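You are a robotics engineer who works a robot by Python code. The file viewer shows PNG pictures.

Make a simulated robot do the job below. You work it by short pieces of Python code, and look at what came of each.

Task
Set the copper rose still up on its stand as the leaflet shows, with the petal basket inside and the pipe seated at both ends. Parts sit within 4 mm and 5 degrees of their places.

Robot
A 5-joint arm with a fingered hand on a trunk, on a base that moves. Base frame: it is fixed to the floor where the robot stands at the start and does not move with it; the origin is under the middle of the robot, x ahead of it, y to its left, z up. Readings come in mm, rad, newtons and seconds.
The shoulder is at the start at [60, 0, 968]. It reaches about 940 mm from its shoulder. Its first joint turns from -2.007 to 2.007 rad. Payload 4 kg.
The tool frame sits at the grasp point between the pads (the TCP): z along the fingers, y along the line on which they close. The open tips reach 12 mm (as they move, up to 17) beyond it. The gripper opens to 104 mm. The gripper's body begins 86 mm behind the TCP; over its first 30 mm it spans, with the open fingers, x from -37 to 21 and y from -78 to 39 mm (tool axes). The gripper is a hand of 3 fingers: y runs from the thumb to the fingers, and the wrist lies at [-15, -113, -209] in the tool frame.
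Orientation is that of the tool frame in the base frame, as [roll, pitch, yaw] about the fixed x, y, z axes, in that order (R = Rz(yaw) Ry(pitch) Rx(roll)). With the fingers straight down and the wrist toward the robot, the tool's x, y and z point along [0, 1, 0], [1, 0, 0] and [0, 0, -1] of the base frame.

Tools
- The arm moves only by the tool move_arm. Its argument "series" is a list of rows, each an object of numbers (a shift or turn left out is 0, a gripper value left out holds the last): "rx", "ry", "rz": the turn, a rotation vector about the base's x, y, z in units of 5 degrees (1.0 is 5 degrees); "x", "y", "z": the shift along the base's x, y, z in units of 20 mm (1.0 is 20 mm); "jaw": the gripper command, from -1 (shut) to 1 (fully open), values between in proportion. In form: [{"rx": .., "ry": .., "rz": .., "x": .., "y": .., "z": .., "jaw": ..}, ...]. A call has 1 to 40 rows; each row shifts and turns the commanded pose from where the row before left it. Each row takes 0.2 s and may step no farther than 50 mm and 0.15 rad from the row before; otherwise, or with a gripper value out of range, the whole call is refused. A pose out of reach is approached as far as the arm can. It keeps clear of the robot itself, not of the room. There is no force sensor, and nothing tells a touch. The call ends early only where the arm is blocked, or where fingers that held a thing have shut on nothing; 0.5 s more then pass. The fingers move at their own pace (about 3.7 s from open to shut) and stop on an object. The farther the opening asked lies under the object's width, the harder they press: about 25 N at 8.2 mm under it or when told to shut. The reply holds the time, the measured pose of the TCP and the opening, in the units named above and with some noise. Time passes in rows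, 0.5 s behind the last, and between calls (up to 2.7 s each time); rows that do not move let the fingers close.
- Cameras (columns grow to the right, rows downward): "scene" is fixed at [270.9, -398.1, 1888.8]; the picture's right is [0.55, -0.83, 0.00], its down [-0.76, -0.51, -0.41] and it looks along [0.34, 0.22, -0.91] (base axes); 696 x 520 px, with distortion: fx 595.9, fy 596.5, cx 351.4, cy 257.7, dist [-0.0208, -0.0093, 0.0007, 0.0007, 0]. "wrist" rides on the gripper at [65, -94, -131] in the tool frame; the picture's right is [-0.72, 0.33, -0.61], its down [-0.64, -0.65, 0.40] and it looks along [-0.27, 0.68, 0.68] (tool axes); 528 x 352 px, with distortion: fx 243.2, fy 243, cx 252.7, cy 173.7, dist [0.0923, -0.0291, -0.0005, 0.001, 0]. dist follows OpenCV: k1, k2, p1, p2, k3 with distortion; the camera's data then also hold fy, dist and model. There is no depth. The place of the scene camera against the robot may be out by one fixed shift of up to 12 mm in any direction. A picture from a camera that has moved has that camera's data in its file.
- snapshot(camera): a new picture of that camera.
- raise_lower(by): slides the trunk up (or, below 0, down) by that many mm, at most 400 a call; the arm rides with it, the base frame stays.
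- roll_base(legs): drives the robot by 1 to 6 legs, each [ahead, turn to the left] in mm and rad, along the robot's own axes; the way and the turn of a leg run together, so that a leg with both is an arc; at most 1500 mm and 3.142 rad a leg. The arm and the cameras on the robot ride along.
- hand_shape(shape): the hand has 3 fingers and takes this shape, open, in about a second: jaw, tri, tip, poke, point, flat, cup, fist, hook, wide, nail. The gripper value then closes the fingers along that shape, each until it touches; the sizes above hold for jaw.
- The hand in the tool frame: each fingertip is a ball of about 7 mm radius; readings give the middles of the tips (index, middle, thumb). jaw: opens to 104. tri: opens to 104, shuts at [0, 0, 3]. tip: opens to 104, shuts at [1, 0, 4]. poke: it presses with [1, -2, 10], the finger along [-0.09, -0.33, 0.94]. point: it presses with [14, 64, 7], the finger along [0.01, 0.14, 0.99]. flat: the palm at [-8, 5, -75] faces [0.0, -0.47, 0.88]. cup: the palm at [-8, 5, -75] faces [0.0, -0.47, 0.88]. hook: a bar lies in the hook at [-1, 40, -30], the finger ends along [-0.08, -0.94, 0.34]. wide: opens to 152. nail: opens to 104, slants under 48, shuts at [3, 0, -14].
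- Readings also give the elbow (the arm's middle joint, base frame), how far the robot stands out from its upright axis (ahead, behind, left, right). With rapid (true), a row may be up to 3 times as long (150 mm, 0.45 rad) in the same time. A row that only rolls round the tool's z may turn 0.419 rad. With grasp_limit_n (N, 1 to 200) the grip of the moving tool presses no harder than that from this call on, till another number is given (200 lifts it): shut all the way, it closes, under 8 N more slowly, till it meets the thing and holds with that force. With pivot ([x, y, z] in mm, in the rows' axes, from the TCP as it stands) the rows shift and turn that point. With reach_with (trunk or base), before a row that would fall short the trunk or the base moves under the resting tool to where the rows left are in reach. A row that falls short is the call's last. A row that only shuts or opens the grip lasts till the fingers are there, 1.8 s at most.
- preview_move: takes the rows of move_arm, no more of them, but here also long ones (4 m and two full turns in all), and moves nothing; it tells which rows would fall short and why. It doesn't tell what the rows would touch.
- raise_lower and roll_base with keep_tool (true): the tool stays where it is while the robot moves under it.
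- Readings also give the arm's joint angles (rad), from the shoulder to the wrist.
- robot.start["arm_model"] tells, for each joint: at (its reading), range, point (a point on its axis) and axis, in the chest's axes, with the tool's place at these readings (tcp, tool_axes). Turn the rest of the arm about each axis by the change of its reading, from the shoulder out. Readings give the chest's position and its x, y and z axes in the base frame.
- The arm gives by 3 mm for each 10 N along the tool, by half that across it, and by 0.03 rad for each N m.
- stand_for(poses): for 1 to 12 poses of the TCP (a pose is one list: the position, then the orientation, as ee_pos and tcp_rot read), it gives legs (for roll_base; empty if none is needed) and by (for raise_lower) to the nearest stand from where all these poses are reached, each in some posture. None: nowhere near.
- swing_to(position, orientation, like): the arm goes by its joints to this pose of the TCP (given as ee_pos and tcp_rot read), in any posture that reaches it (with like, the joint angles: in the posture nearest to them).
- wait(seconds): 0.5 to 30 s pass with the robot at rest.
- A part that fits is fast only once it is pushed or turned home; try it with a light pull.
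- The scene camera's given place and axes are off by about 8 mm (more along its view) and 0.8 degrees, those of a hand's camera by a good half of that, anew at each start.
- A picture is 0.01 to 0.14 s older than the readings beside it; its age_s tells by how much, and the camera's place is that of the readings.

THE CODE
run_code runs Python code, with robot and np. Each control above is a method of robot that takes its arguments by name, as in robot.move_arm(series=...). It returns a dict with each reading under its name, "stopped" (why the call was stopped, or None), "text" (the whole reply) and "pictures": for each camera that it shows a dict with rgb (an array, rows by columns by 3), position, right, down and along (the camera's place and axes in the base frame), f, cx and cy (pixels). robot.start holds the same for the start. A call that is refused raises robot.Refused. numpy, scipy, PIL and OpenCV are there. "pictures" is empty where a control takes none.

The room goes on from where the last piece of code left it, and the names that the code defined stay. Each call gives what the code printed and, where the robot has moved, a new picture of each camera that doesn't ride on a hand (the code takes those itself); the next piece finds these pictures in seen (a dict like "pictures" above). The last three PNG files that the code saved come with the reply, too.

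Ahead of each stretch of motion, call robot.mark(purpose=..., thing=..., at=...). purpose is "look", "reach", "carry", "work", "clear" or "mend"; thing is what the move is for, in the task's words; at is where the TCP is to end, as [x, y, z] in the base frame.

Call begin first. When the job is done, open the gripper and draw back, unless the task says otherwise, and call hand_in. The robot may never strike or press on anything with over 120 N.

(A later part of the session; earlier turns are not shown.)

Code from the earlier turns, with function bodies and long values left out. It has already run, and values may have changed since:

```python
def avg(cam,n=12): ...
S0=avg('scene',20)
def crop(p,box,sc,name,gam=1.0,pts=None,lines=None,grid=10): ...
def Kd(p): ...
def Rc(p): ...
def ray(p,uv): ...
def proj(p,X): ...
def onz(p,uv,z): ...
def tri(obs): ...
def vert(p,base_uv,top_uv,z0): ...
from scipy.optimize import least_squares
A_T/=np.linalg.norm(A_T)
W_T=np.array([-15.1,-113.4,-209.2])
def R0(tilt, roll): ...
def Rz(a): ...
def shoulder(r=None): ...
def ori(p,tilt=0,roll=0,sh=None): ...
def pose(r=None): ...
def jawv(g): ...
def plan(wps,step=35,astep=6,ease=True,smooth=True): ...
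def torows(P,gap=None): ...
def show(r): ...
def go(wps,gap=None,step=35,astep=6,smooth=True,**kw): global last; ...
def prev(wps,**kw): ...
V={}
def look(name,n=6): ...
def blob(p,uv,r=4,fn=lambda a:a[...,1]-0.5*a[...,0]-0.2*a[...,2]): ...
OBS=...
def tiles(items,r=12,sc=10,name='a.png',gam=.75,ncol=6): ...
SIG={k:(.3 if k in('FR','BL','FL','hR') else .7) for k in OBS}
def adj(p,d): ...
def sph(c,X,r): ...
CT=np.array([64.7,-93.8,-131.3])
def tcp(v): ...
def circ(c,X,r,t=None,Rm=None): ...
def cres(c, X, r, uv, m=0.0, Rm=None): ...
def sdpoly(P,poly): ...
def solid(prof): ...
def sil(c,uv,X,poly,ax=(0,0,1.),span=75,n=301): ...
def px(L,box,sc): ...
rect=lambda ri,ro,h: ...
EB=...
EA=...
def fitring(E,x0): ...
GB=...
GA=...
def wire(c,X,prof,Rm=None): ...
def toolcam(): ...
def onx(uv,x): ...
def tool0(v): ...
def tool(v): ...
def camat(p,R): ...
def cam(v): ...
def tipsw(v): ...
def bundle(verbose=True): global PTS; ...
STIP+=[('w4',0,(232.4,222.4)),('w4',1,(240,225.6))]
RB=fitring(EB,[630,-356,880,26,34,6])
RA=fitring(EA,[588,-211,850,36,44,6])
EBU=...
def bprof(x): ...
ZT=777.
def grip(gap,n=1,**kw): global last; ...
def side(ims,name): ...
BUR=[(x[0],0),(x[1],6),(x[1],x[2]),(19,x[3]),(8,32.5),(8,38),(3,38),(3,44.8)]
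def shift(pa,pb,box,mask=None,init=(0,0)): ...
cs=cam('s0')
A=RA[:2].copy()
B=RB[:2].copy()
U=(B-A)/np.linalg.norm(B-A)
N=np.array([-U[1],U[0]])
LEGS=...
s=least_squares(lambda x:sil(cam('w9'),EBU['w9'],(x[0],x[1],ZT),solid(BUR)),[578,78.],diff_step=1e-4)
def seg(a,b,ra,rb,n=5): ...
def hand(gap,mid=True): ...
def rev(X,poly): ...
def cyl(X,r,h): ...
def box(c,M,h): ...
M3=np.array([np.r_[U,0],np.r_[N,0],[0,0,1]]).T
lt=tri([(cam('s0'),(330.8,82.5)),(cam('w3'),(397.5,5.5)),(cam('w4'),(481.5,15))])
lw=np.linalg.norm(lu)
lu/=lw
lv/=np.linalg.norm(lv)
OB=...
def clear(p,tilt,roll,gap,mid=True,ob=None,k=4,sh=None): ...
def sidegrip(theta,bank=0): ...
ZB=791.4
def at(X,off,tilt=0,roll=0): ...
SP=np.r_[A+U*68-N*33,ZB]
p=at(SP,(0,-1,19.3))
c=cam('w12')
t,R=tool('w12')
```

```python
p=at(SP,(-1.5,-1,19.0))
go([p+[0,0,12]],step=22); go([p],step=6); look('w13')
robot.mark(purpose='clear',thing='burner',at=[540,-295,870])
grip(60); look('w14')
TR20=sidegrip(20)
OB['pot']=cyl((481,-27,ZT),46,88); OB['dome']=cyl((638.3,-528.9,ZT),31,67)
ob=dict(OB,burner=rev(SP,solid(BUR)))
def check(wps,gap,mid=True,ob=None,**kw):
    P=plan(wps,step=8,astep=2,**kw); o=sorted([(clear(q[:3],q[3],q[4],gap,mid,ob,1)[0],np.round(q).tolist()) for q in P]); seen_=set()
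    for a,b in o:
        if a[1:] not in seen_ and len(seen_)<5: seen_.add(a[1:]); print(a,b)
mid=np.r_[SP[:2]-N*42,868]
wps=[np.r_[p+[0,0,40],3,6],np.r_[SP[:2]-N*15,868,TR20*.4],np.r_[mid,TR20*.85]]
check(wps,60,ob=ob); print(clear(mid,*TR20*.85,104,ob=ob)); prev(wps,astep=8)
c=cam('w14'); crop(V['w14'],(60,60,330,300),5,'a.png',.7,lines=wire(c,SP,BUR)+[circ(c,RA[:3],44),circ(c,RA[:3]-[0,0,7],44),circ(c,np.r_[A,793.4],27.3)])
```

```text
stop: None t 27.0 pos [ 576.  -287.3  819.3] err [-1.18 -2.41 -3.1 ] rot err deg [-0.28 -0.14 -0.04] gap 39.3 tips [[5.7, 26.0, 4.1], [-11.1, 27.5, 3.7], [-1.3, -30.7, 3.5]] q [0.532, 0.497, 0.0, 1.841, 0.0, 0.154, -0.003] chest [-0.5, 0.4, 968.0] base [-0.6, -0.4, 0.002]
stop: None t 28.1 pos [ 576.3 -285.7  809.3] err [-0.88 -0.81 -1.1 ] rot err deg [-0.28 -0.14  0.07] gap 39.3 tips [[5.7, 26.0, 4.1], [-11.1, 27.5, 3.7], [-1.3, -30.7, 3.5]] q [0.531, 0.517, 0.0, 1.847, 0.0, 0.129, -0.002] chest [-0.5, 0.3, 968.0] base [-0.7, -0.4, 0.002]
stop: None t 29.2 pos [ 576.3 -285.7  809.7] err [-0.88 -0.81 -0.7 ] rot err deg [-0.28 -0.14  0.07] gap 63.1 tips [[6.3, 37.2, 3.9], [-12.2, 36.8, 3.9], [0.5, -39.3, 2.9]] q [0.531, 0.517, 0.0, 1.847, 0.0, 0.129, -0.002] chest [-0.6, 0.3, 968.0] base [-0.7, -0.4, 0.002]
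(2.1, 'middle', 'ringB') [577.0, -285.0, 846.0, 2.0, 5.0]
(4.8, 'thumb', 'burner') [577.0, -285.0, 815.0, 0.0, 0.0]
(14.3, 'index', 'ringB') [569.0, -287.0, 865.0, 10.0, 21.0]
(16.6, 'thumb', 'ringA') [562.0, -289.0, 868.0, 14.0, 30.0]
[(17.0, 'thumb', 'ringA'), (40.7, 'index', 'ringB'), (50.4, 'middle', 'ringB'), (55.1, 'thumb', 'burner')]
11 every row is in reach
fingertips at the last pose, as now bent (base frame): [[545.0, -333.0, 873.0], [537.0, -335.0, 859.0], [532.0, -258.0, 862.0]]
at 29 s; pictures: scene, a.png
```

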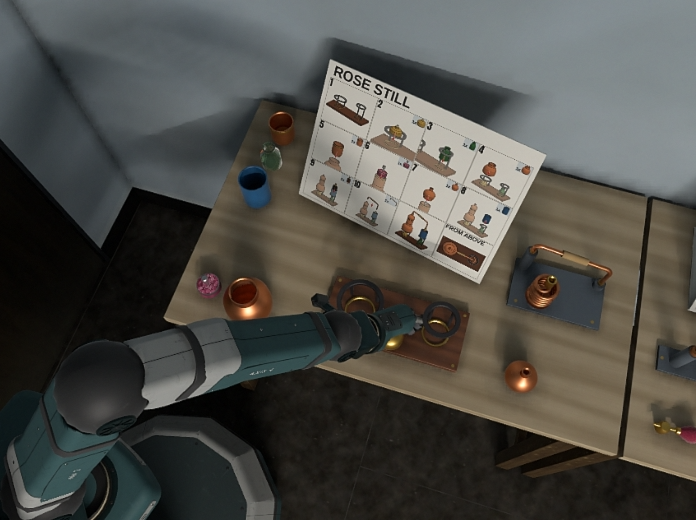

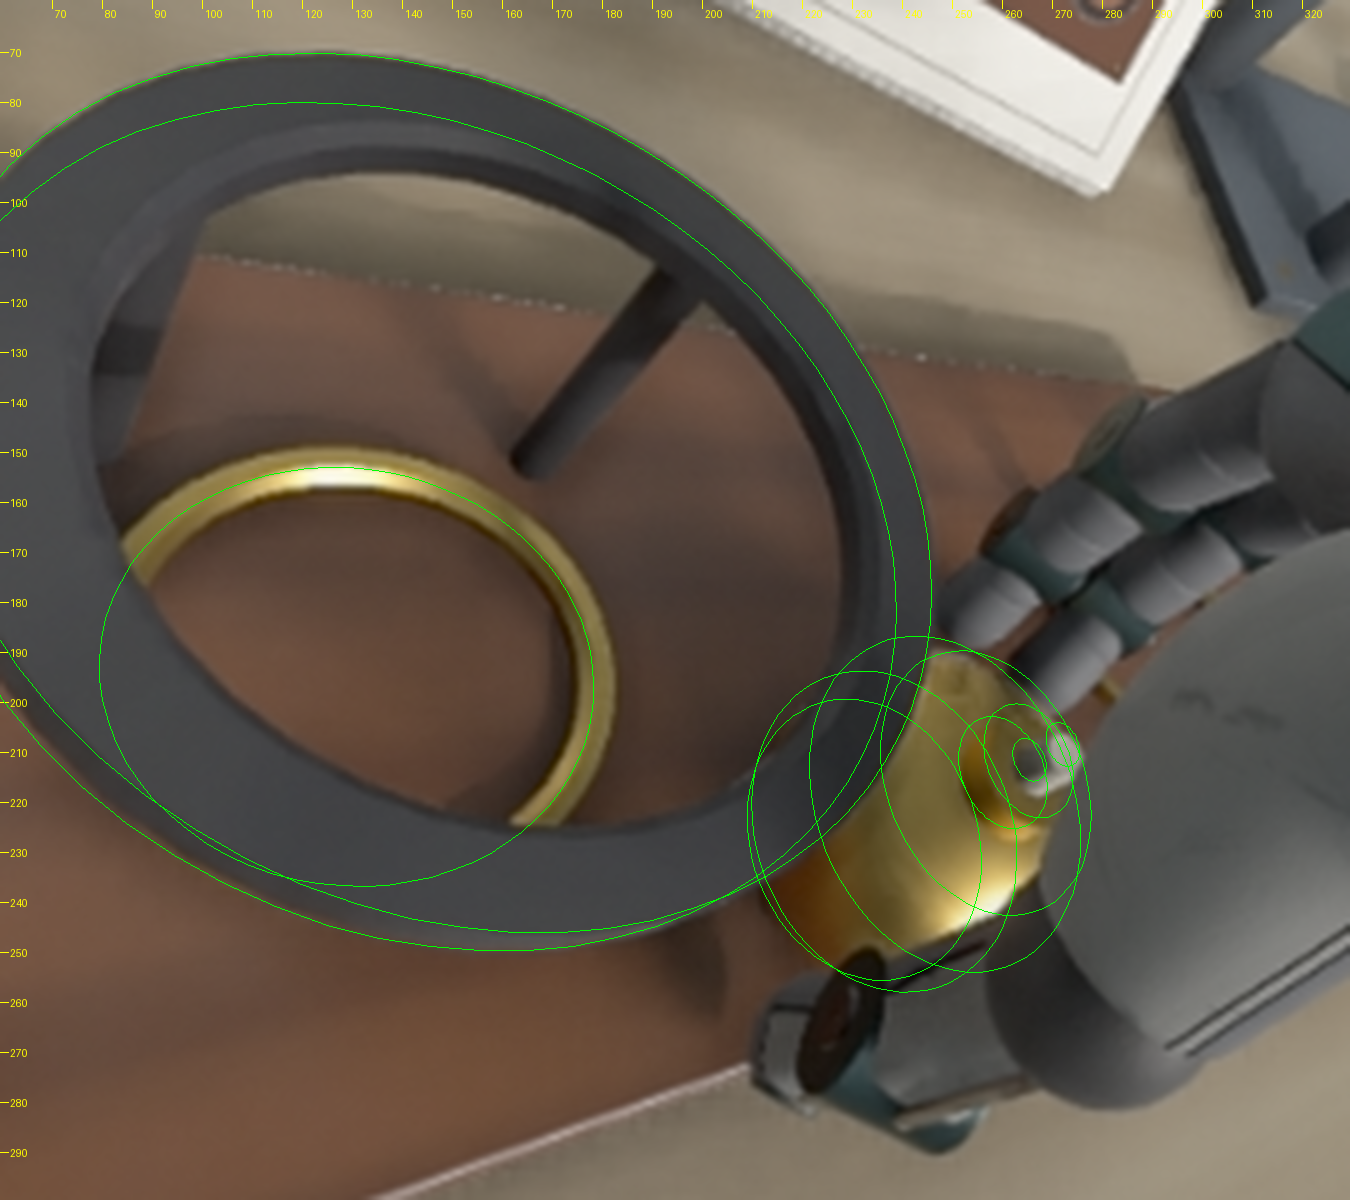

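```python
wps=[np.r_[p+[-2,0,20],0,0],np.r_[p+[-10,-1,42],4,10],np.r_[SP[:2]-N*30,862,TR20*.5],np.r_[SP[:2]-N*55,852,TR20*.9]]
check(wps,62,ob=ob); print(clear(wps[-1][:3],*TR20*.9,104,ob=ob))
o=min(clear(q[:3],q[3],q[4],62,True,ob,1)[0][0] for q in plan(wps,step=8,astep=2)); assert o>3.5
robot.mark(purpose='reach',thing='burner',at=[*SP[:2],808])
go(wps,astep=7.5,step=25)
last=robot.hand_shape(shape='tip'); show(last); look('w15'); V['s15']=avg('scene',8)
c=cam('w15'); crop(V['w15'],(0,0,528,352),3,'a.png',.7,grid=20,pts=[proj(c,X) for X in PTS.values()],lines=wire(c,SP,BUR)+[circ(c,RA[:3],44),circ(c,RB[:3],33.4)]+[sph(c,X,7) for X in tipsw('w15')])
crop(V['s15'],(300,290,440,430),8,'b.png',.6,lines=[sph(cs,X,7) for X in tipsw('w15')])
```

```text
(4.0, 'middle', 'ringB') [573.0, -285.0, 838.0, 0.0, 1.0]
(6.1, 'thumb', 'burner') [577.0, -285.0, 815.0, 0.0, 0.0]
(15.9, 'index', 'ringB') [563.0, -287.0, 856.0, 7.0, 16.0]
(21.3, 'thumb', 'ringA') [554.0, -291.0, 861.0, 13.0, 28.0]
[(23.4, 'thumb', 'ringA'), (50.7, 'thumb', 'burner'), (50.9, 'thumb', 'board'), (57.6, 'index', 'ringB')]
stop: None t 32.4 pos [ 522.4 -302.3  851.2] err [-0.26 -1.58 -0.8 ] rot err deg [ 0.19 -0.03 -0.13] gap 63.2 tips [[6.3, 37.2, 3.9], [-12.2, 36.8, 3.9], [0.2, -38.5, 4.2]] q [0.649, 0.461, 0.0, 2.372, 0.0, -0.92, 1.22] chest [-0.5, 0.3, 968.0] base [-0.7, -0.4, 0.002]
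stop: None t 33.3 pos [ 522.  -302.   851.2] err [-0.66 -1.28 -0.8 ] rot err deg [ 0.13 -0.04 -0.12] gap 103.7 tips [[0.3, 58.7, 0.8], [-9.8, -4.4, -44.7], [-0.2, -58.9, 1.9]] q [0.649, 0.461, 0.0, 2.372, 0.0, -0.92, 1.22] chest [-0.6, 0.3, 968.0] base [-0.7, -0.4, 0.002]
at 33 s; pictures: scene, a.png, b.png
```

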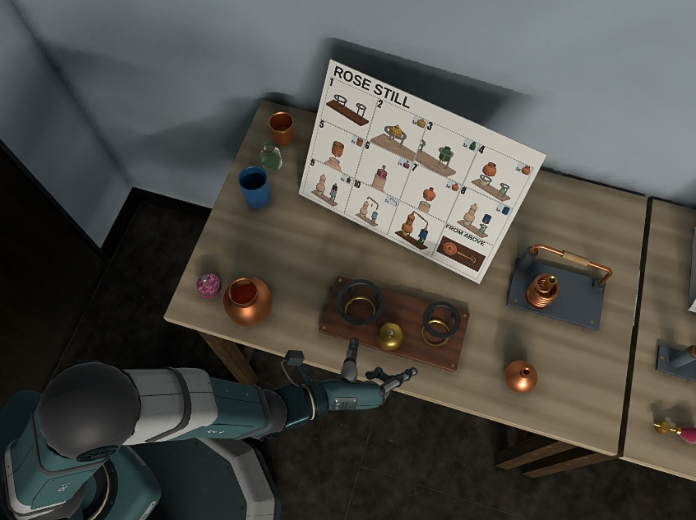

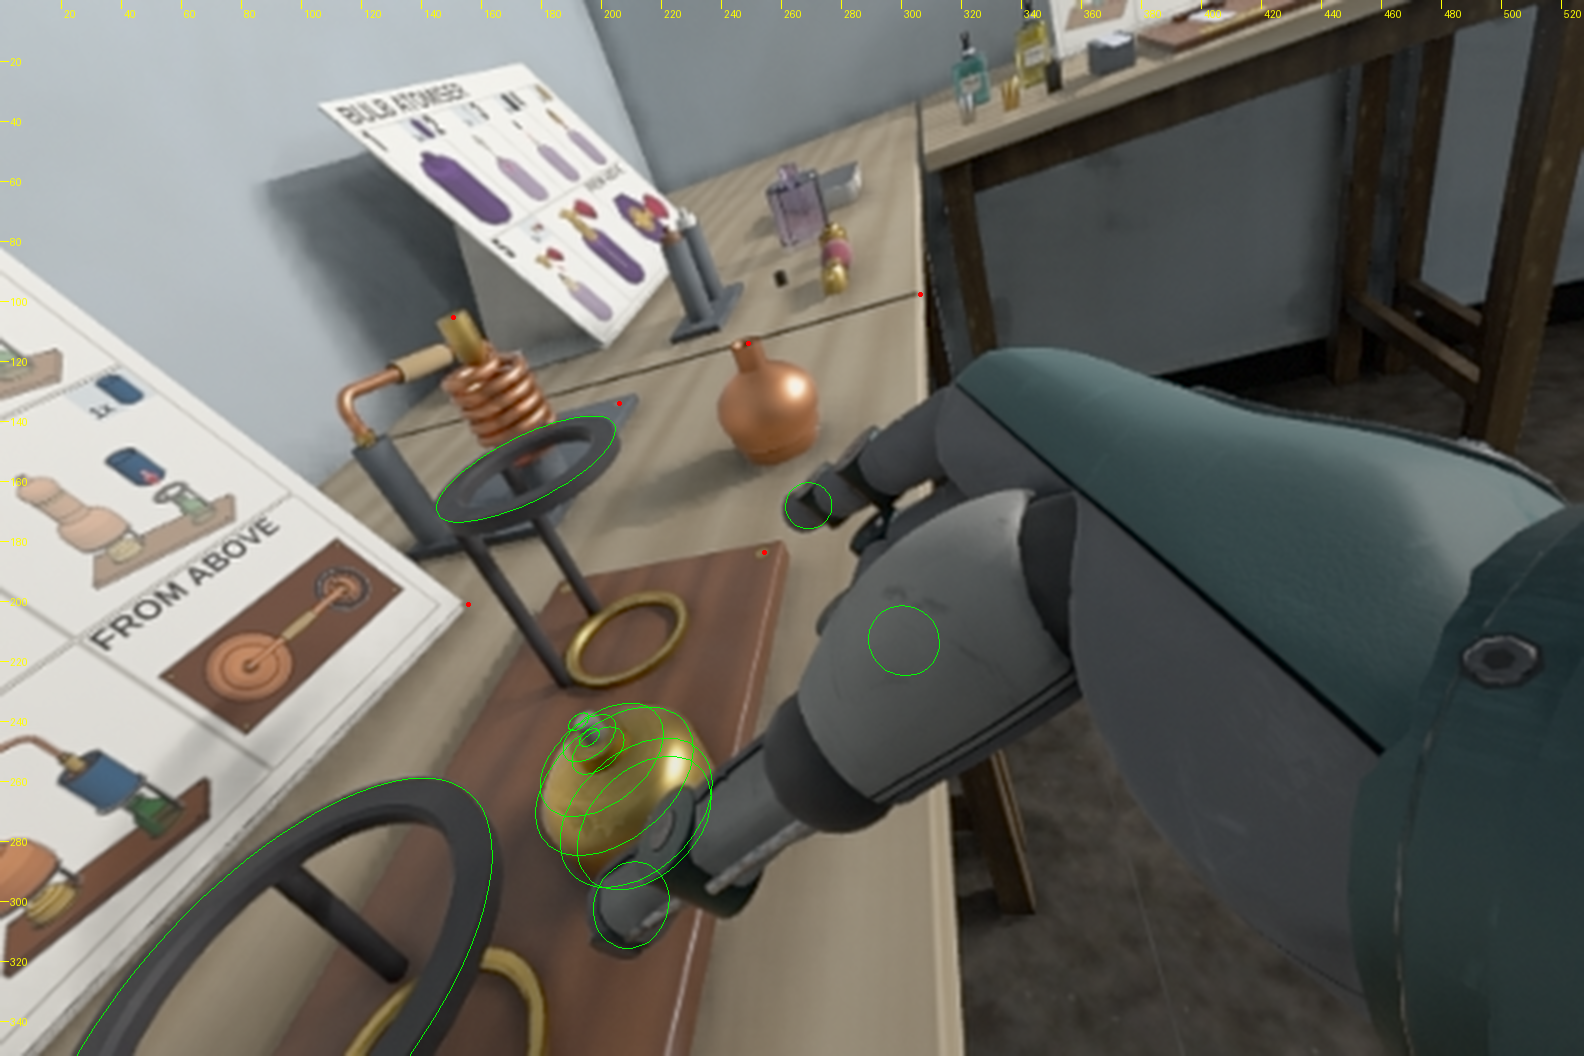

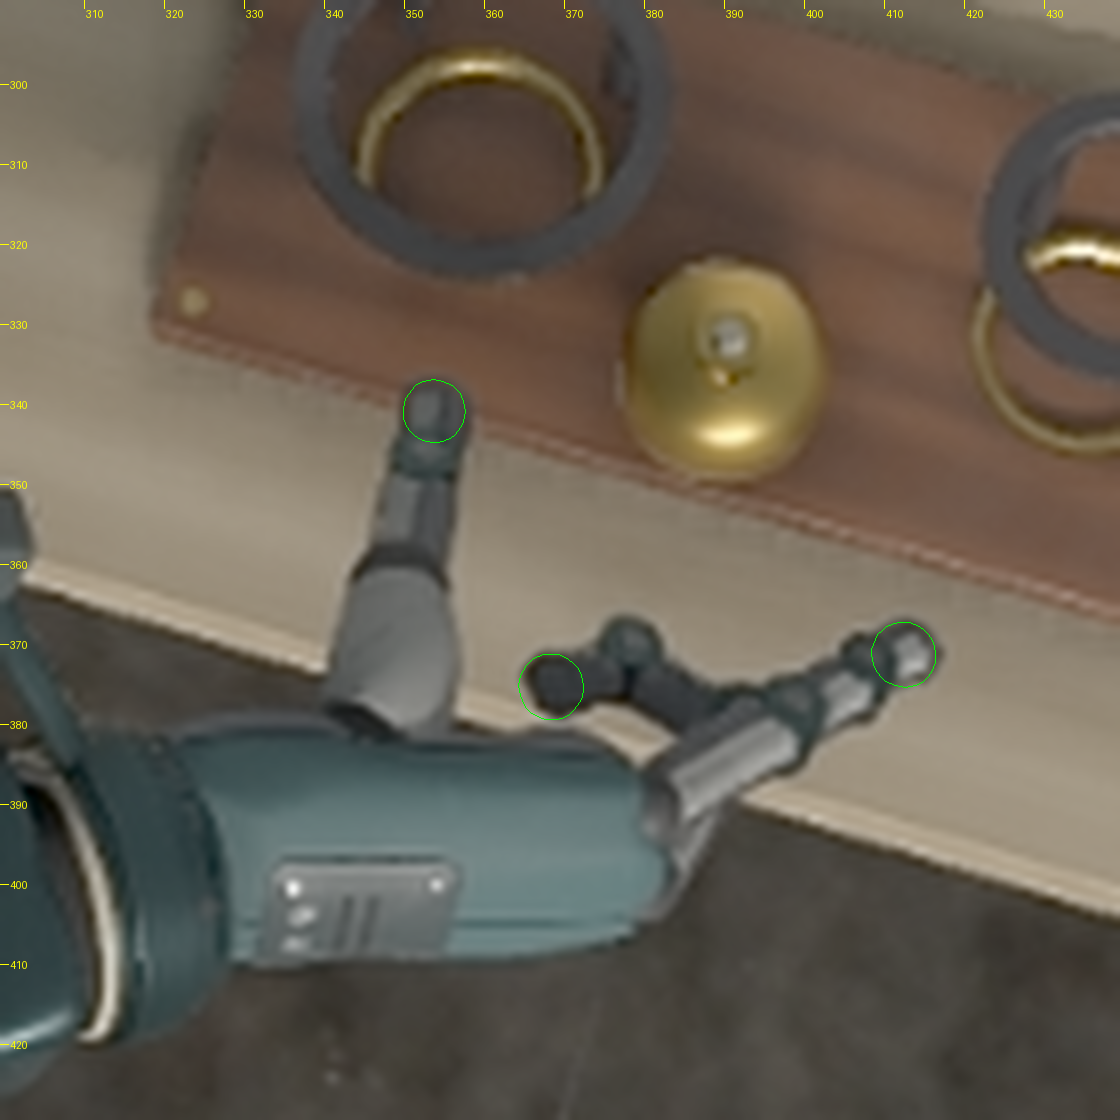

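```python
yel=lambda a:a[...,1]+a[...,0]*.3-a[...,2]*1.2
OBS['FR']['w15']=tuple(blob(V['w15'],(252.9,183.3),3)); OBS['BR']={'s0':tuple(blob(S0,(464.3,315.1),3)),'w15':tuple(blob(V['w15'],(188,195.7),2.5,lambda a:a[...,1]-.3*a[...,0]-.9*a[...,2])))}; SIG['BR']=.4
OBS['hR']['w15']=tuple(blob(V['w15'],(205.5,134.5),2,yel)); OBS['hL']={'s0':tuple(blob(S0,(515.2,300),3,yel)),'w12':tuple(blob(V['w12'],(283,137),3,yel)),'w14':tuple(blob(V['w14'],(316.8,113.6),3,yel))}; SIG['hL']=.4
OBS['lBR'].update(w15=(154.5,200.8),w12=(248.3,126.3),w14=(280.5,99.5))
OBS['wick2']={'s0':(390.9,331.6),'w15':(193.8,239.3),'w14':(272.6,210)}; SIG['wick2']=.5
tiles([(v,uv) for k in('FR','BR','hR','hL','lBR','wick2') for v,uv in OBS[k].items() if v in('w12','w14','w15')]+[('s15',OBS['wick2']['s0'])])
STIP+=[('w15',0,(412.9,371.3)),('w15',2,(353.8,340.7))]
bundle(); cs=cam('s0')
```

```text
Traceback (most recent call last):
  File "code26", line 2
    OBS['FR']['w15']=tuple(blob(V['w15'],(252.9,183.3),3)); OBS['BR']={'s0':tuple(blob(S0,(464.3,315.1),3)),'w15':tuple(blob(V['w15'],(188,195.7),2.5,lambda a:a[...,1]-.3*a[...,0]-.9*a[...,2])))}; SIG['BR']=.4
                                                                                                                                                                                                 ^
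SyntaxError: closing parenthesis ')' does not match opening parenthesis '{'
at 33 s; pictures: none, as the robot has not moved
```

```python
yel=lambda a:a[...,1]+a[...,0]*.3-a[...,2]*1.2
OBS['FR']['w15']=tuple(blob(V['w15'],(252.9,183.3),3)); OBS['BR']={'s0':tuple(blob(S0,(464.3,315.1),3)),'w15':(188,195.7)}; SIG['BR']=.4
OBS['hR']['w15']=tuple(blob(V['w15'],(205.5,134.5),2,yel)); OBS['hL']={'s0':tuple(blob(S0,(515.2,300),3,yel)),'w12':tuple(blob(V['w12'],(283,137),3,yel)),'w14':tuple(blob(V['w14'],(316.8,113.6),3,yel))}; SIG['hL']=.4
OBS['lBR'].update(w15=(154.5,200.8),w12=(248.3,126.3),w14=(280.5,99.5))
OBS['wick2']={'s0':(390.9,331.6),'w15':(193.8,239.3),'w14':(272.6,210)}; SIG['wick2']=.5
tiles([(v,uv) for k in('FR','BR','hR','hL','lBR','wick2') for v,uv in OBS[k].items() if v in('w12','w14','w15')]+[('s15',OBS['wick2']['s0'])])
STIP+=[('w15',0,(412.9,371.3)),('w15',2,(353.8,340.7))]
bundle(); cs=cam('s0')
```

```text
cost 20.417155346026355 {'w': array([-0.55,  1.41, -9.89,  0.27,  0.27, -0.26]), 's': array([-0.39,  1.38, -1.58, -0.18,  0.33,  0.71])} sd [0.6  0.6  0.96 0.15 0.15 0.13 5.66 4.7  2.67 0.24 0.29 0.11]
w0 [ 0.15  0.35  0.03  0.02 -0.01  0.04] cam [-0.91 -1.08 -0.14] ee [0.23 0.02 0.32] cmd [0.23 0.02 0.32]
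w1 [-0.23 -0.07  0.24 -0.06 -0.06 -0.05] cam [ 0.14 -0.66 -0.04] ee [ 0.12 -0.11 -0.89] cmd [0.42 0.99 0.81]
w12 [-0.25  0.07 -0.29  0.01  0.03 -0.01] cam [-0.46 -1.15  1.6 ] ee [ 1.4  -0.74 -0.91] cmd [-0.18  1.68  0.79]
w14 [ 0.22 -0.12  0.36  0.01 -0.    0.02] cam [-0.73 -0.21 -0.58] ee [-0.41 -0.13 -0.3 ] cmd [0.47 0.69 0.4 ]
w15 [-0.01 -0.43 -0.13  0.03  0.06 -0.01] cam [-0.68  0.7   1.19] ee [ 0.03 -0.35 -0.5 ] cmd [0.68 0.94 0.3 ]
w2 [ 0.38  0.1   0.12 -0.01 -0.03 -0.01] cam [ 0.19 -0.42  0.73] ee [ 0.08 -0.9  -0.55] cmd [-1.42  1.    0.05]
w3 [-0.1   0.01 -0.56  0.03  0.01 -0.  ] cam [-0.37  0.53 -0.35] ee [0.23 0.31 0.11] cmd [ 0.43 -0.89  2.51]
w4 [-0.12  0.06  0.14 -0.01 -0.    0.05] cam [-1.49  1.06  0.72] ee [ 0.73 -0.87 -0.83] cmd [ 1.13 -0.37  0.27]
FR [ 592.96 -413.83  792.25] [[-0.1, 0.0], [-0.1, 0.0], [-0.0, -0.3]]
BL [ 621.97 -143.52  792.3 ] [[-0.0, 0.1], [-0.0, 0.1], [0.0, -0.1]]
FL [ 523.68 -171.51  792.28] [[0.0, 0.2], [-0.0, -0.1], [-0.0, 0.0]]
lBR [ 767.97 -380.4   783.39] [[0.2, 0.2], [-0.1, 0.2], [0.6, -0.1], [-0.2, -0.4], [-0.7, 0.2], [-0.1, -0.2]]
lBL [741.44  41.29 783.46] [[0.0, -0.1], [-0.1, 0.1]]
tFL [374.08 106.27 780.61] [[0.1, -0.8], [-0.0, 0.2]]
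tBL [901.67 256.52 780.64] [[-0.0, -0.1], [0.3, 0.1], [-0.3, -0.0]]
tFR [ 613.92 -739.24  780.64] [[0.0, -0.2], [0.2, 0.2]]
hR [ 813.03 -598.76  793.14] [[-0.0, -0.0], [1.1, -0.1], [0.1, 0.9]]
dome [ 637.92 -529.01  845.29] [[0.5, 0.3], [0.1, 0.5], [-0.5, -0.1]]
coil [ 791.11 -486.37  905.18] [[0.0, 0.1], [-0.0, -0.1]]
wick [578.02  78.   822.02] [[0.2, 0.1], [-0.2, -0.3], [0.1, 0.1]]
knob [471.05  66.74 836.74] [[-0.0, 0.3], [0.0, -0.1]]
tub [689.94 111.16 856.88] [[0.2, 0.3], [-0.0, -0.2]]
col [844.02 153.89 836.52] [[-0.1, -0.1], [0.1, 0.1], [-0.0, -0.0]]
cFL [ 513.76 -165.49  791.78] [[-0.0, 0.2], [-0.1, -0.2], [0.0, 0.0]]
BR [ 691.91 -386.04  791.44] [[-0.1, -0.3], [0.2, -0.0]]
hL [ 774.32 -455.06  788.63] [[0.0, -0.1], [0.1, 0.1], [-0.0, -0.0]]
wick2 [ 575.28 -287.52  835.12] [[-0.0, -0.8], [0.2, 0.2], [0.2, -0.0]]
at 33 s; pictures: a.png
```

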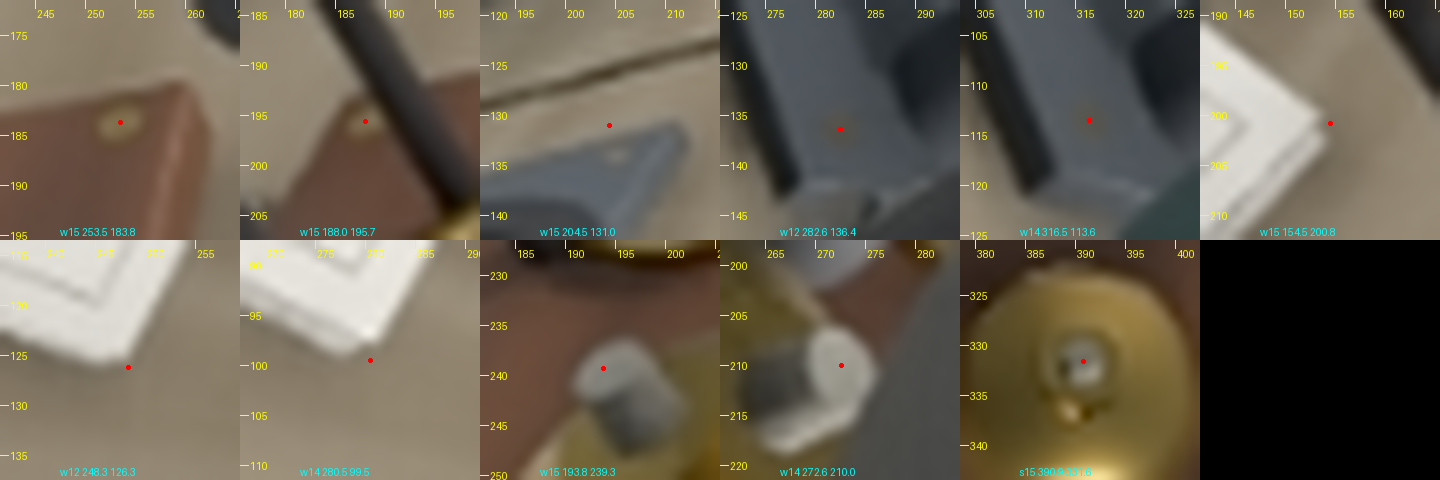

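```python
OBS['hR']['w15']=(205.3,134); OBS['lBR'].update(w15=(153.8,200),w12=(248.7,125.2),w14=(281,97.9),w1=(185,61.8),w2=(301.7,137.3)); OBS['wick2']['s0']=(390.8,331.3)
bundle(); cs=cam('s0')
RB=fitring(EB,RB); RA=fitring(EA,RA)
SPb=np.r_[PTS['wick2'][:2],ZB]
pg=at(SPb+[0,0,16.5],(0,0,2.5),*TR20); print(pg)
ob=dict(OB,burner=rev(SPb,solid(BUR)))
Rg=ori(pg,*TR20)
wps=[np.r_[pg-Rg[:,2]*28+[0,0,12],TR20],np.r_[pg+[0,0,.7],TR20]]
check(wps,62,False,ob)
go(wps,gap=62,step=14); look('w16'); V['s16']=avg('scene',8)
c=cam('w16'); crop(V['w16'],(100,120,340,340),5,'a.png',.7,grid=20,lines=wire(c,SPb,BUR)+[circ(c,RA[:3],44),circ(c,RA[:3]-[0,0,7],44)]+[sph(c,X,7) for X in tipsw('w16')])
crop(V['s16'],(330,290,440,400),8,'b.png',.6,lines=[sph(cs,X,7) for X in tipsw('w16')]); print(tipsw('w16')-SPb)
```

```text
cost 13.757203417683264 {'w': array([ 0.21,  1.39, -9.67,  0.26,  0.07, -0.3 ]), 's': array([-1.61,  2.15, -1.2 , -0.13,  0.38,  0.65])} sd [0.54 0.57 0.97 0.13 0.13 0.13 5.75 4.77 2.66 0.24 0.29 0.11]
w0 [ 0.06  0.25 -0.    0.01 -0.    0.03] cam [-0.82 -0.98 -0.11] ee [0.32 0.11 0.35] cmd [0.32 0.11 0.35]
w1 [ 0.08 -0.19  0.18 -0.   -0.01 -0.05] cam [-0.17 -0.54  0.02] ee [-0.19  0.   -0.82] cmd [0.11 1.1  0.88]
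w12 [-0.25  0.08 -0.31  0.01  0.03 -0.01] cam [-0.47 -1.16  1.62] ee [ 1.39 -0.75 -0.89] cmd [-0.19  1.66  0.81]
w14 [ 0.16 -0.03  0.18  0.    0.    0.02] cam [-0.66 -0.29 -0.39] ee [-0.34 -0.21 -0.12] cmd [0.54 0.6  0.58]
w15 [-0.06 -0.25 -0.16 -0.01  0.03 -0.02] cam [-0.62  0.52  1.22] ee [ 0.08 -0.53 -0.47] cmd [0.73 0.76 0.33]
w2 [ 0.52  0.13  0.2  -0.01 -0.04 -0.01] cam [ 0.05 -0.45  0.66] ee [-0.06 -0.93 -0.62] cmd [-1.56  0.97 -0.02]
w3 [-0.14 -0.09 -0.33  0.03 -0.   -0.02] cam [-0.32  0.63 -0.58] ee [ 0.28  0.41 -0.12] cmd [ 0.48 -0.79  2.28]
w4 [-0.28  0.08  0.21 -0.01 -0.01  0.05] cam [-1.33  1.04  0.65] ee [ 0.89 -0.89 -0.9 ] cmd [ 1.29 -0.39  0.2 ]
FR [ 593.27 -413.5   792.08] [[-0.1, 0.0], [0.0, -0.1], [0.1, -0.1]]
BL [ 622.1 -143.2  792.1] [[-0.0, 0.1], [0.0, 0.0], [0.0, -0.1]]
FL [ 523.83 -171.38  792.1 ] [[0.1, 0.2], [-0.0, -0.1], [-0.1, 0.0]]
lBR [ 768.87 -379.67  784.34] [[0.2, -0.2], [0.1, -0.2], [0.8, -0.0], [0.1, 0.2], [-0.7, 0.3], [-0.0, 0.1]]
lBL [740.66  41.57 784.12] [[-0.2, -0.0], [0.3, -0.0]]
tFL [373.83 106.12 779.36] [[0.2, -0.5], [-0.0, 0.1]]
tBL [902.32 257.51 779.42] [[0.1, -0.1], [0.3, 0.2], [-0.4, -0.0]]
tFR [ 614.96 -739.27  779.35] [[-0.0, -0.3], [0.3, 0.1]]
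hR [ 816.39 -599.36  787.94] [[-0.0, -0.1], [0.1, 0.2], [-0.1, 0.0]]
dome [ 638.6  -528.6   844.48] [[0.4, 0.2], [0.1, 0.3], [-0.5, -0.0]]
coil [ 791.93 -486.17  903.91] [[0.1, 0.2], [-0.1, -0.1]]
wick [577.86  78.01 822.15] [[0.2, 0.1], [-0.2, -0.3], [0.1, 0.1]]
knob [470.94  66.59 837.04] [[-0.0, 0.2], [0.0, -0.1]]
tub [689.74 111.34 856.74] [[0.2, 0.3], [-0.0, -0.2]]
col [844.13 154.39 835.84] [[-0.0, 0.0], [0.1, 0.1], [-0.0, -0.1]]
cFL [ 513.89 -165.36  791.66] [[-0.0, 0.2], [-0.1, -0.2], [0.0, 0.0]]
BR [ 692.26 -385.63  791.7 ] [[-0.1, -0.3], [0.2, -0.0]]
hL [ 774.93 -454.89  787.56] [[-0.0, 0.1], [0.1, 0.1], [-0.1, -0.1]]
wick2 [ 575.12 -287.29  835.26] [[-0.0, -0.4], [0.1, 0.1], [0.1, -0.0]]
[ 629.9  -355.43  879.7    25.26   33.34    6.32] rms 0.37871608265289997
[ 588.71 -211.11  849.27   35.76   43.93    6.86] rms 0.3381949467784893
[ 572.78 -287.53  808.76]
(6.0, 'middle', 'burner') [573.0, -288.0, 809.0, 37.0, 78.0]
(6.2, 'index', 'burner') [570.0, -288.0, 811.0, 37.0, 78.0]
(11.0, 'thumb', 'burner') [558.0, -288.0, 821.0, 37.0, 78.0]
(11.5, 'thumb', 'ringA') [547.0, -290.0, 830.0, 37.0, 78.0]
stop: None t 34.9 pos [ 573.  -289.9  807. ] err [ 0.22 -2.37 -2.46] rot err deg [-0.04  0.27 -0.24] gap 62.4 tips [[-0.6, 37.9, 4.4], [-9.5, -3.5, -48.3], [0.0, -39.2, 3.8]] q [0.578, 0.696, 0.0, 2.227, 0.0, -1.073, 1.354] chest [-0.5, 0.3, 968.0] base [-0.7, -0.4, 0.002]
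[[  5.57 -38.79  14.7 ]
 [-50.78  -2.75  24.53]
 [ -2.36  37.9   15.51]]
at 35 s; pictures: scene, a.png, b.png
```

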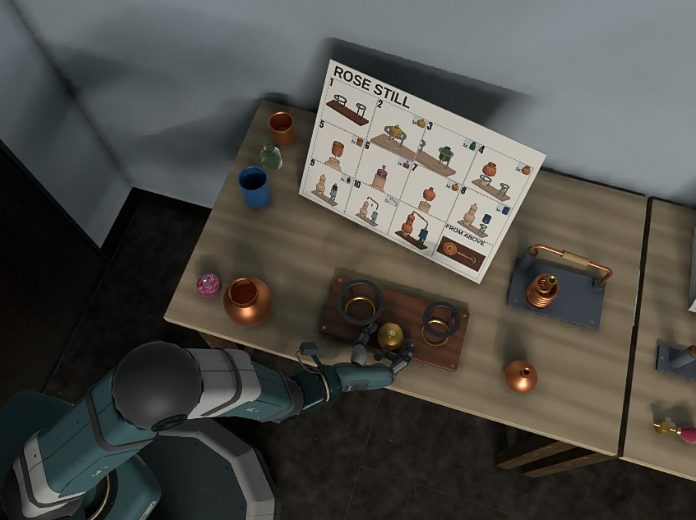

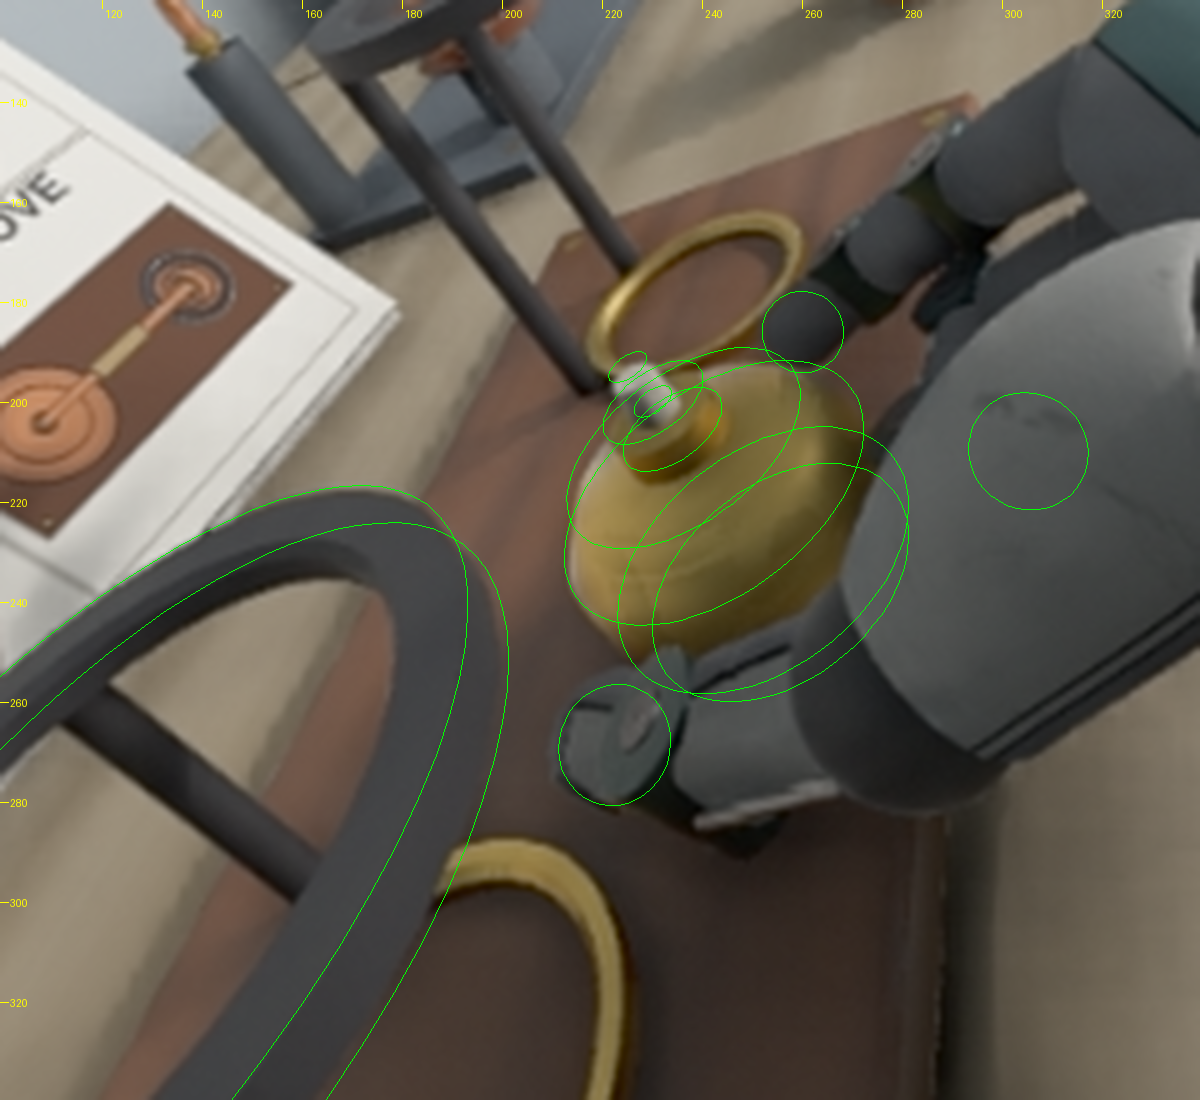

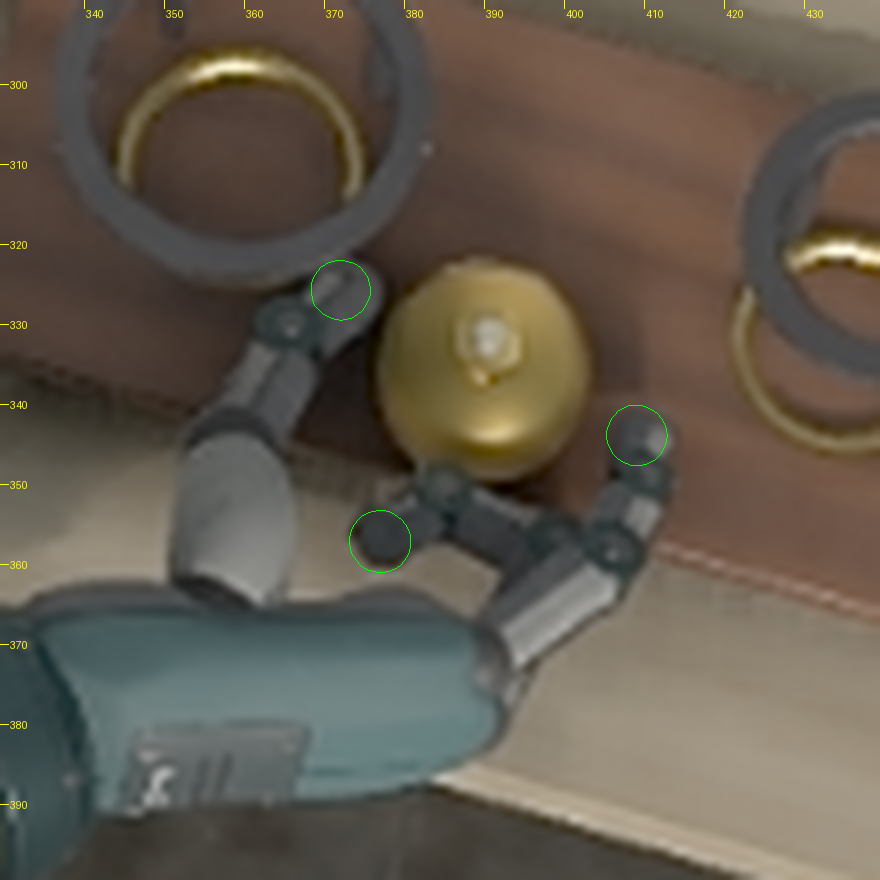

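```python
A=RA[:2].copy(); B=RB[:2].copy()
BUR=[(22,0),(24.7,5),(24.7,20.3),(19,28.8),(8,31.5),(8,37),(3,37),(3,43.8)]
grip(0,grasp_limit_n=12); look('w17')
t,R=tool('w17'); print(t)
robot.mark(purpose='carry',thing='burner',at=[*A,808])
dirA=(SPb[:2]-A)/np.linalg.norm(SPb[:2]-A); offB=(SPb-t)@R; print(offB)
p1=at(np.r_[A+dirA*66,ZB+6.5],offB,*TR20); p2=at(np.r_[A+dirA*52,ZB+6.5],offB,*TR20)
go([p1,p2],step=8); look('w18'); V['s18']=avg('scene',8)
t,R=tool('w18'); X=t+R@offB; print(X,X[:2]-A)
c=cam('w18'); side([crop(V['w17'],(170,170,300,300),5,None,.7),crop(V['w18'],(150,160,300,330),6,None,.7,lines=wire(c,X,BUR)+[circ(c,RA[:3],44),circ(c,RA[:3]-[0,0,7],44),circ(c,np.r_[A,793.4],27.3)])],'a.png')
crop(V['s18'],(330,280,420,370),10,'b.png',.6,lines=wire(cs,X,BUR[1:3]+BUR[-1:]))
```

```text
stop: None t 36.4 pos [ 572.8 -290.   807.2] err [ 0.02 -2.47 -2.26] rot err deg [-0.04  0.27 -0.24] gap 41.5 tips [[-0.3, 27.1, 3.8], [-9.3, -4.0, -51.7], [0.2, -31.2, 3.1]] q [0.578, 0.695, 0.0, 2.227, 0.0, -1.073, 1.353] chest [-0.6, 0.3, 968.0] base [-0.7, -0.4, 0.002]
[ 572.91 -288.8   808.37]
[-15.12  -1.29   8.05]
stop: None t 37.7 pos [ 575.8 -264.1  813.1] err [-1.59 -0.19 -1.76] rot err deg [ 0.05  0.16 -0.1 ] gap 40.2 tips [[0.2, 25.9, 3.6], [-8.9, -3.5, -58.0], [0.2, -31.2, 3.1]] q [0.539, 0.67, 0.0, 2.262, 0.0, -1.08, 1.353] chest [-0.5, 0.3, 968.0] base [-0.7, -0.4, 0.002]
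[ 578.66 -262.47  796.95] [-10.05 -51.36]
at 38 s; pictures: scene, a.png, b.png
```

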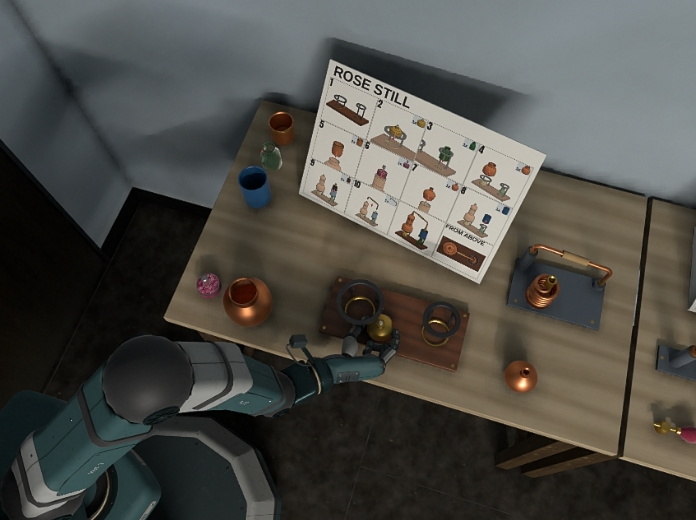

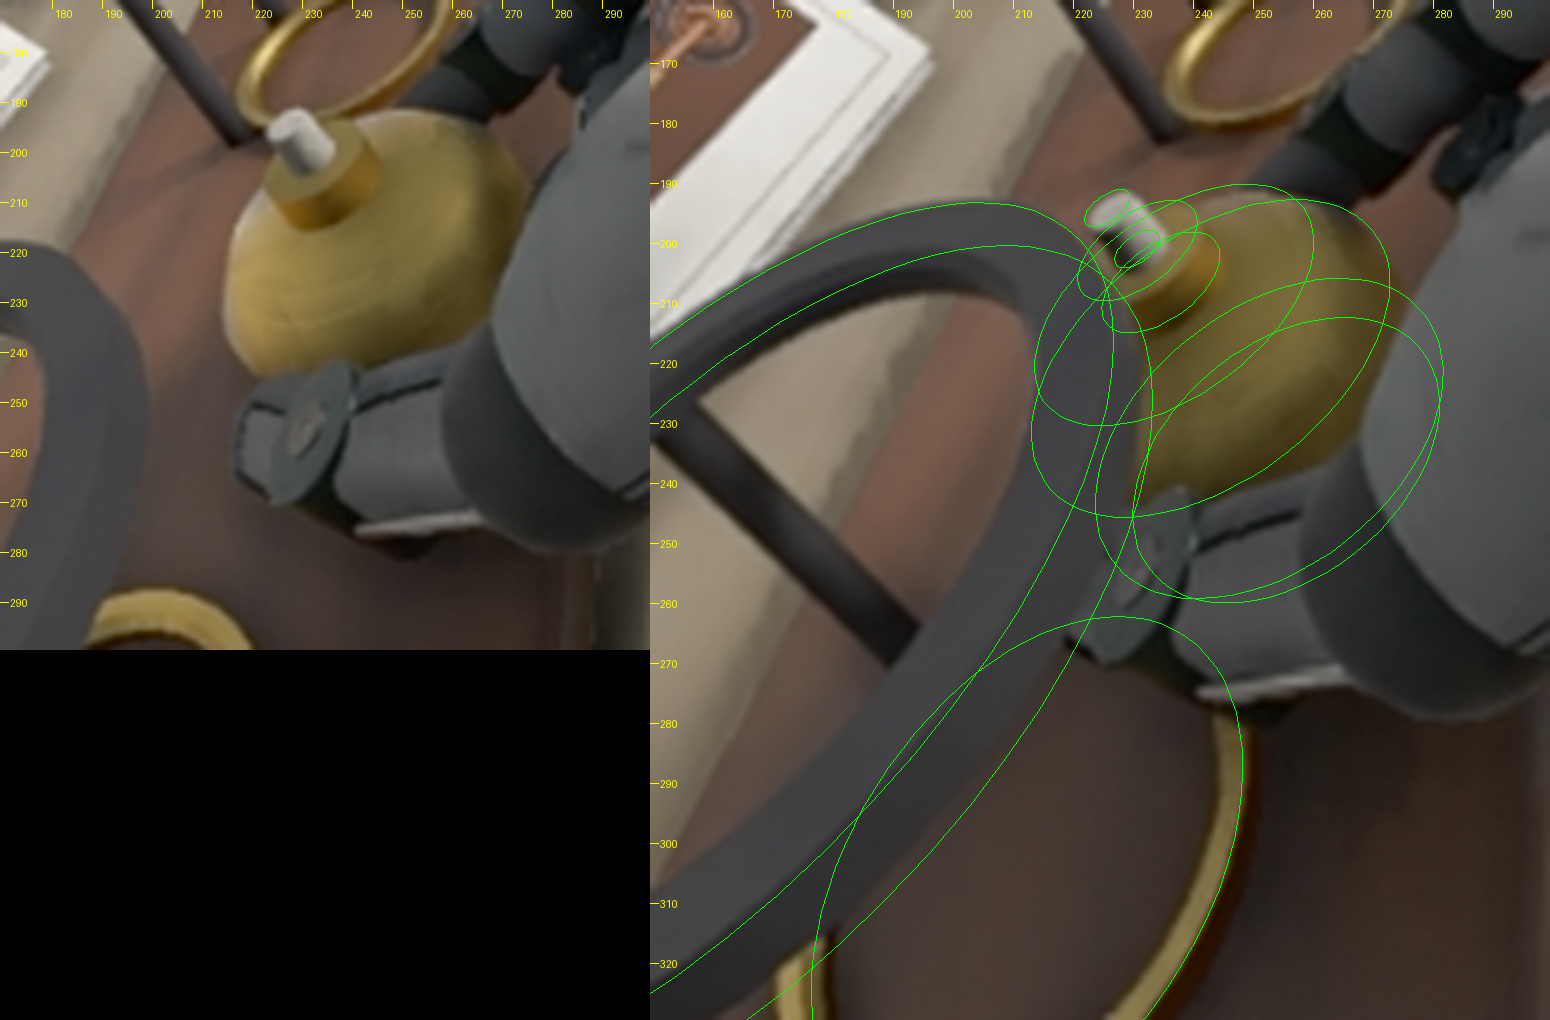

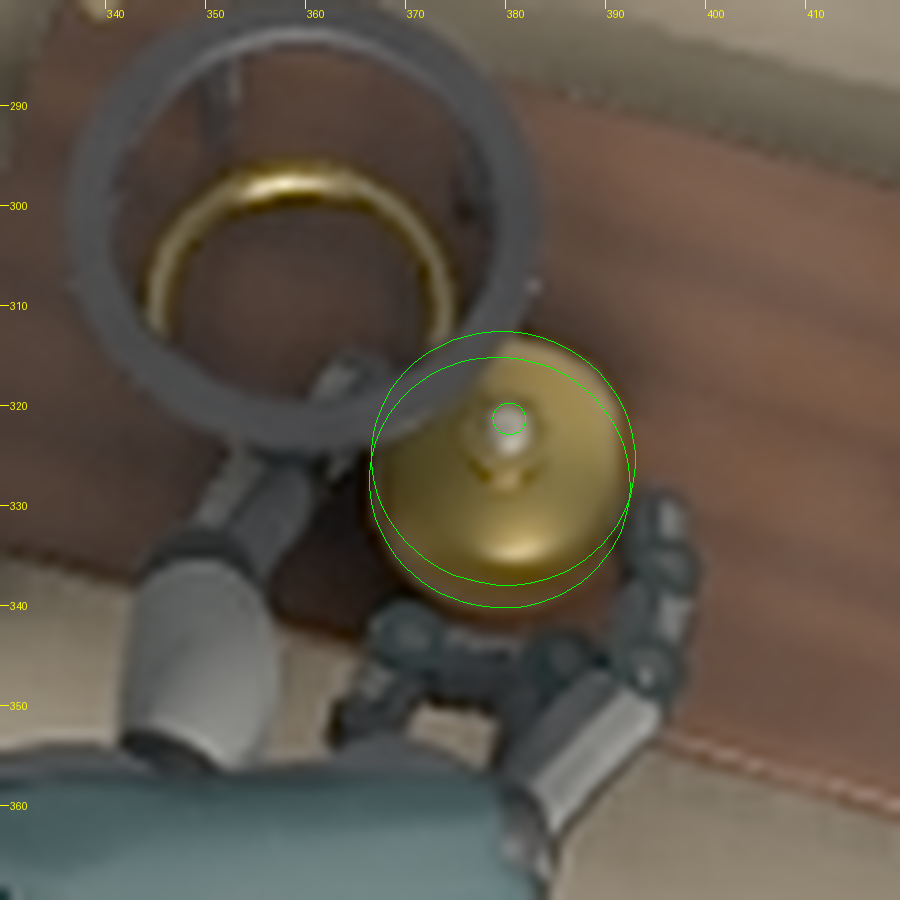

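```python
p3=at(np.r_[A,ZB+6.3],offB,*TR20)
go([p3],step=7); look('w19'); V['s19']=avg('scene',8)
t,R=tool('w19'); X=t+R@offB; print(X,X[:2]-A)
c=cam('w19'); crop(V['w19'],(170,150,310,300),8,'a.png',.7,lines=wire(c,X,BUR)+[circ(c,RA[:3],44),circ(c,RA[:3],36),circ(c,np.r_[A,793.4],27.3)])
crop(V['s19'],(320,270,400,350),12,'b.png',.6,lines=wire(cs,np.r_[A,X[2]],BUR[1:3]+BUR[-1:]))
```

```text
stop: None t 39.8 pos [ 586.7 -212.5  813. ] err [ 0.03  0.4  -1.66] rot err deg [-0.08  0.14  0.13] gap 40.2 tips [[0.2, 25.9, 3.6], [-8.9, -3.5, -58.0], [0.2, -31.2, 3.1]] q [0.45, 0.658, 0.0, 2.3, 0.0, -1.112, 1.354] chest [-0.5, 0.3, 968.0] base [-0.7, -0.4, 0.002]
[ 588.53 -210.91  797.01] [-0.18  0.2 ]
at 40 s; pictures: scene, a.png, b.png
```

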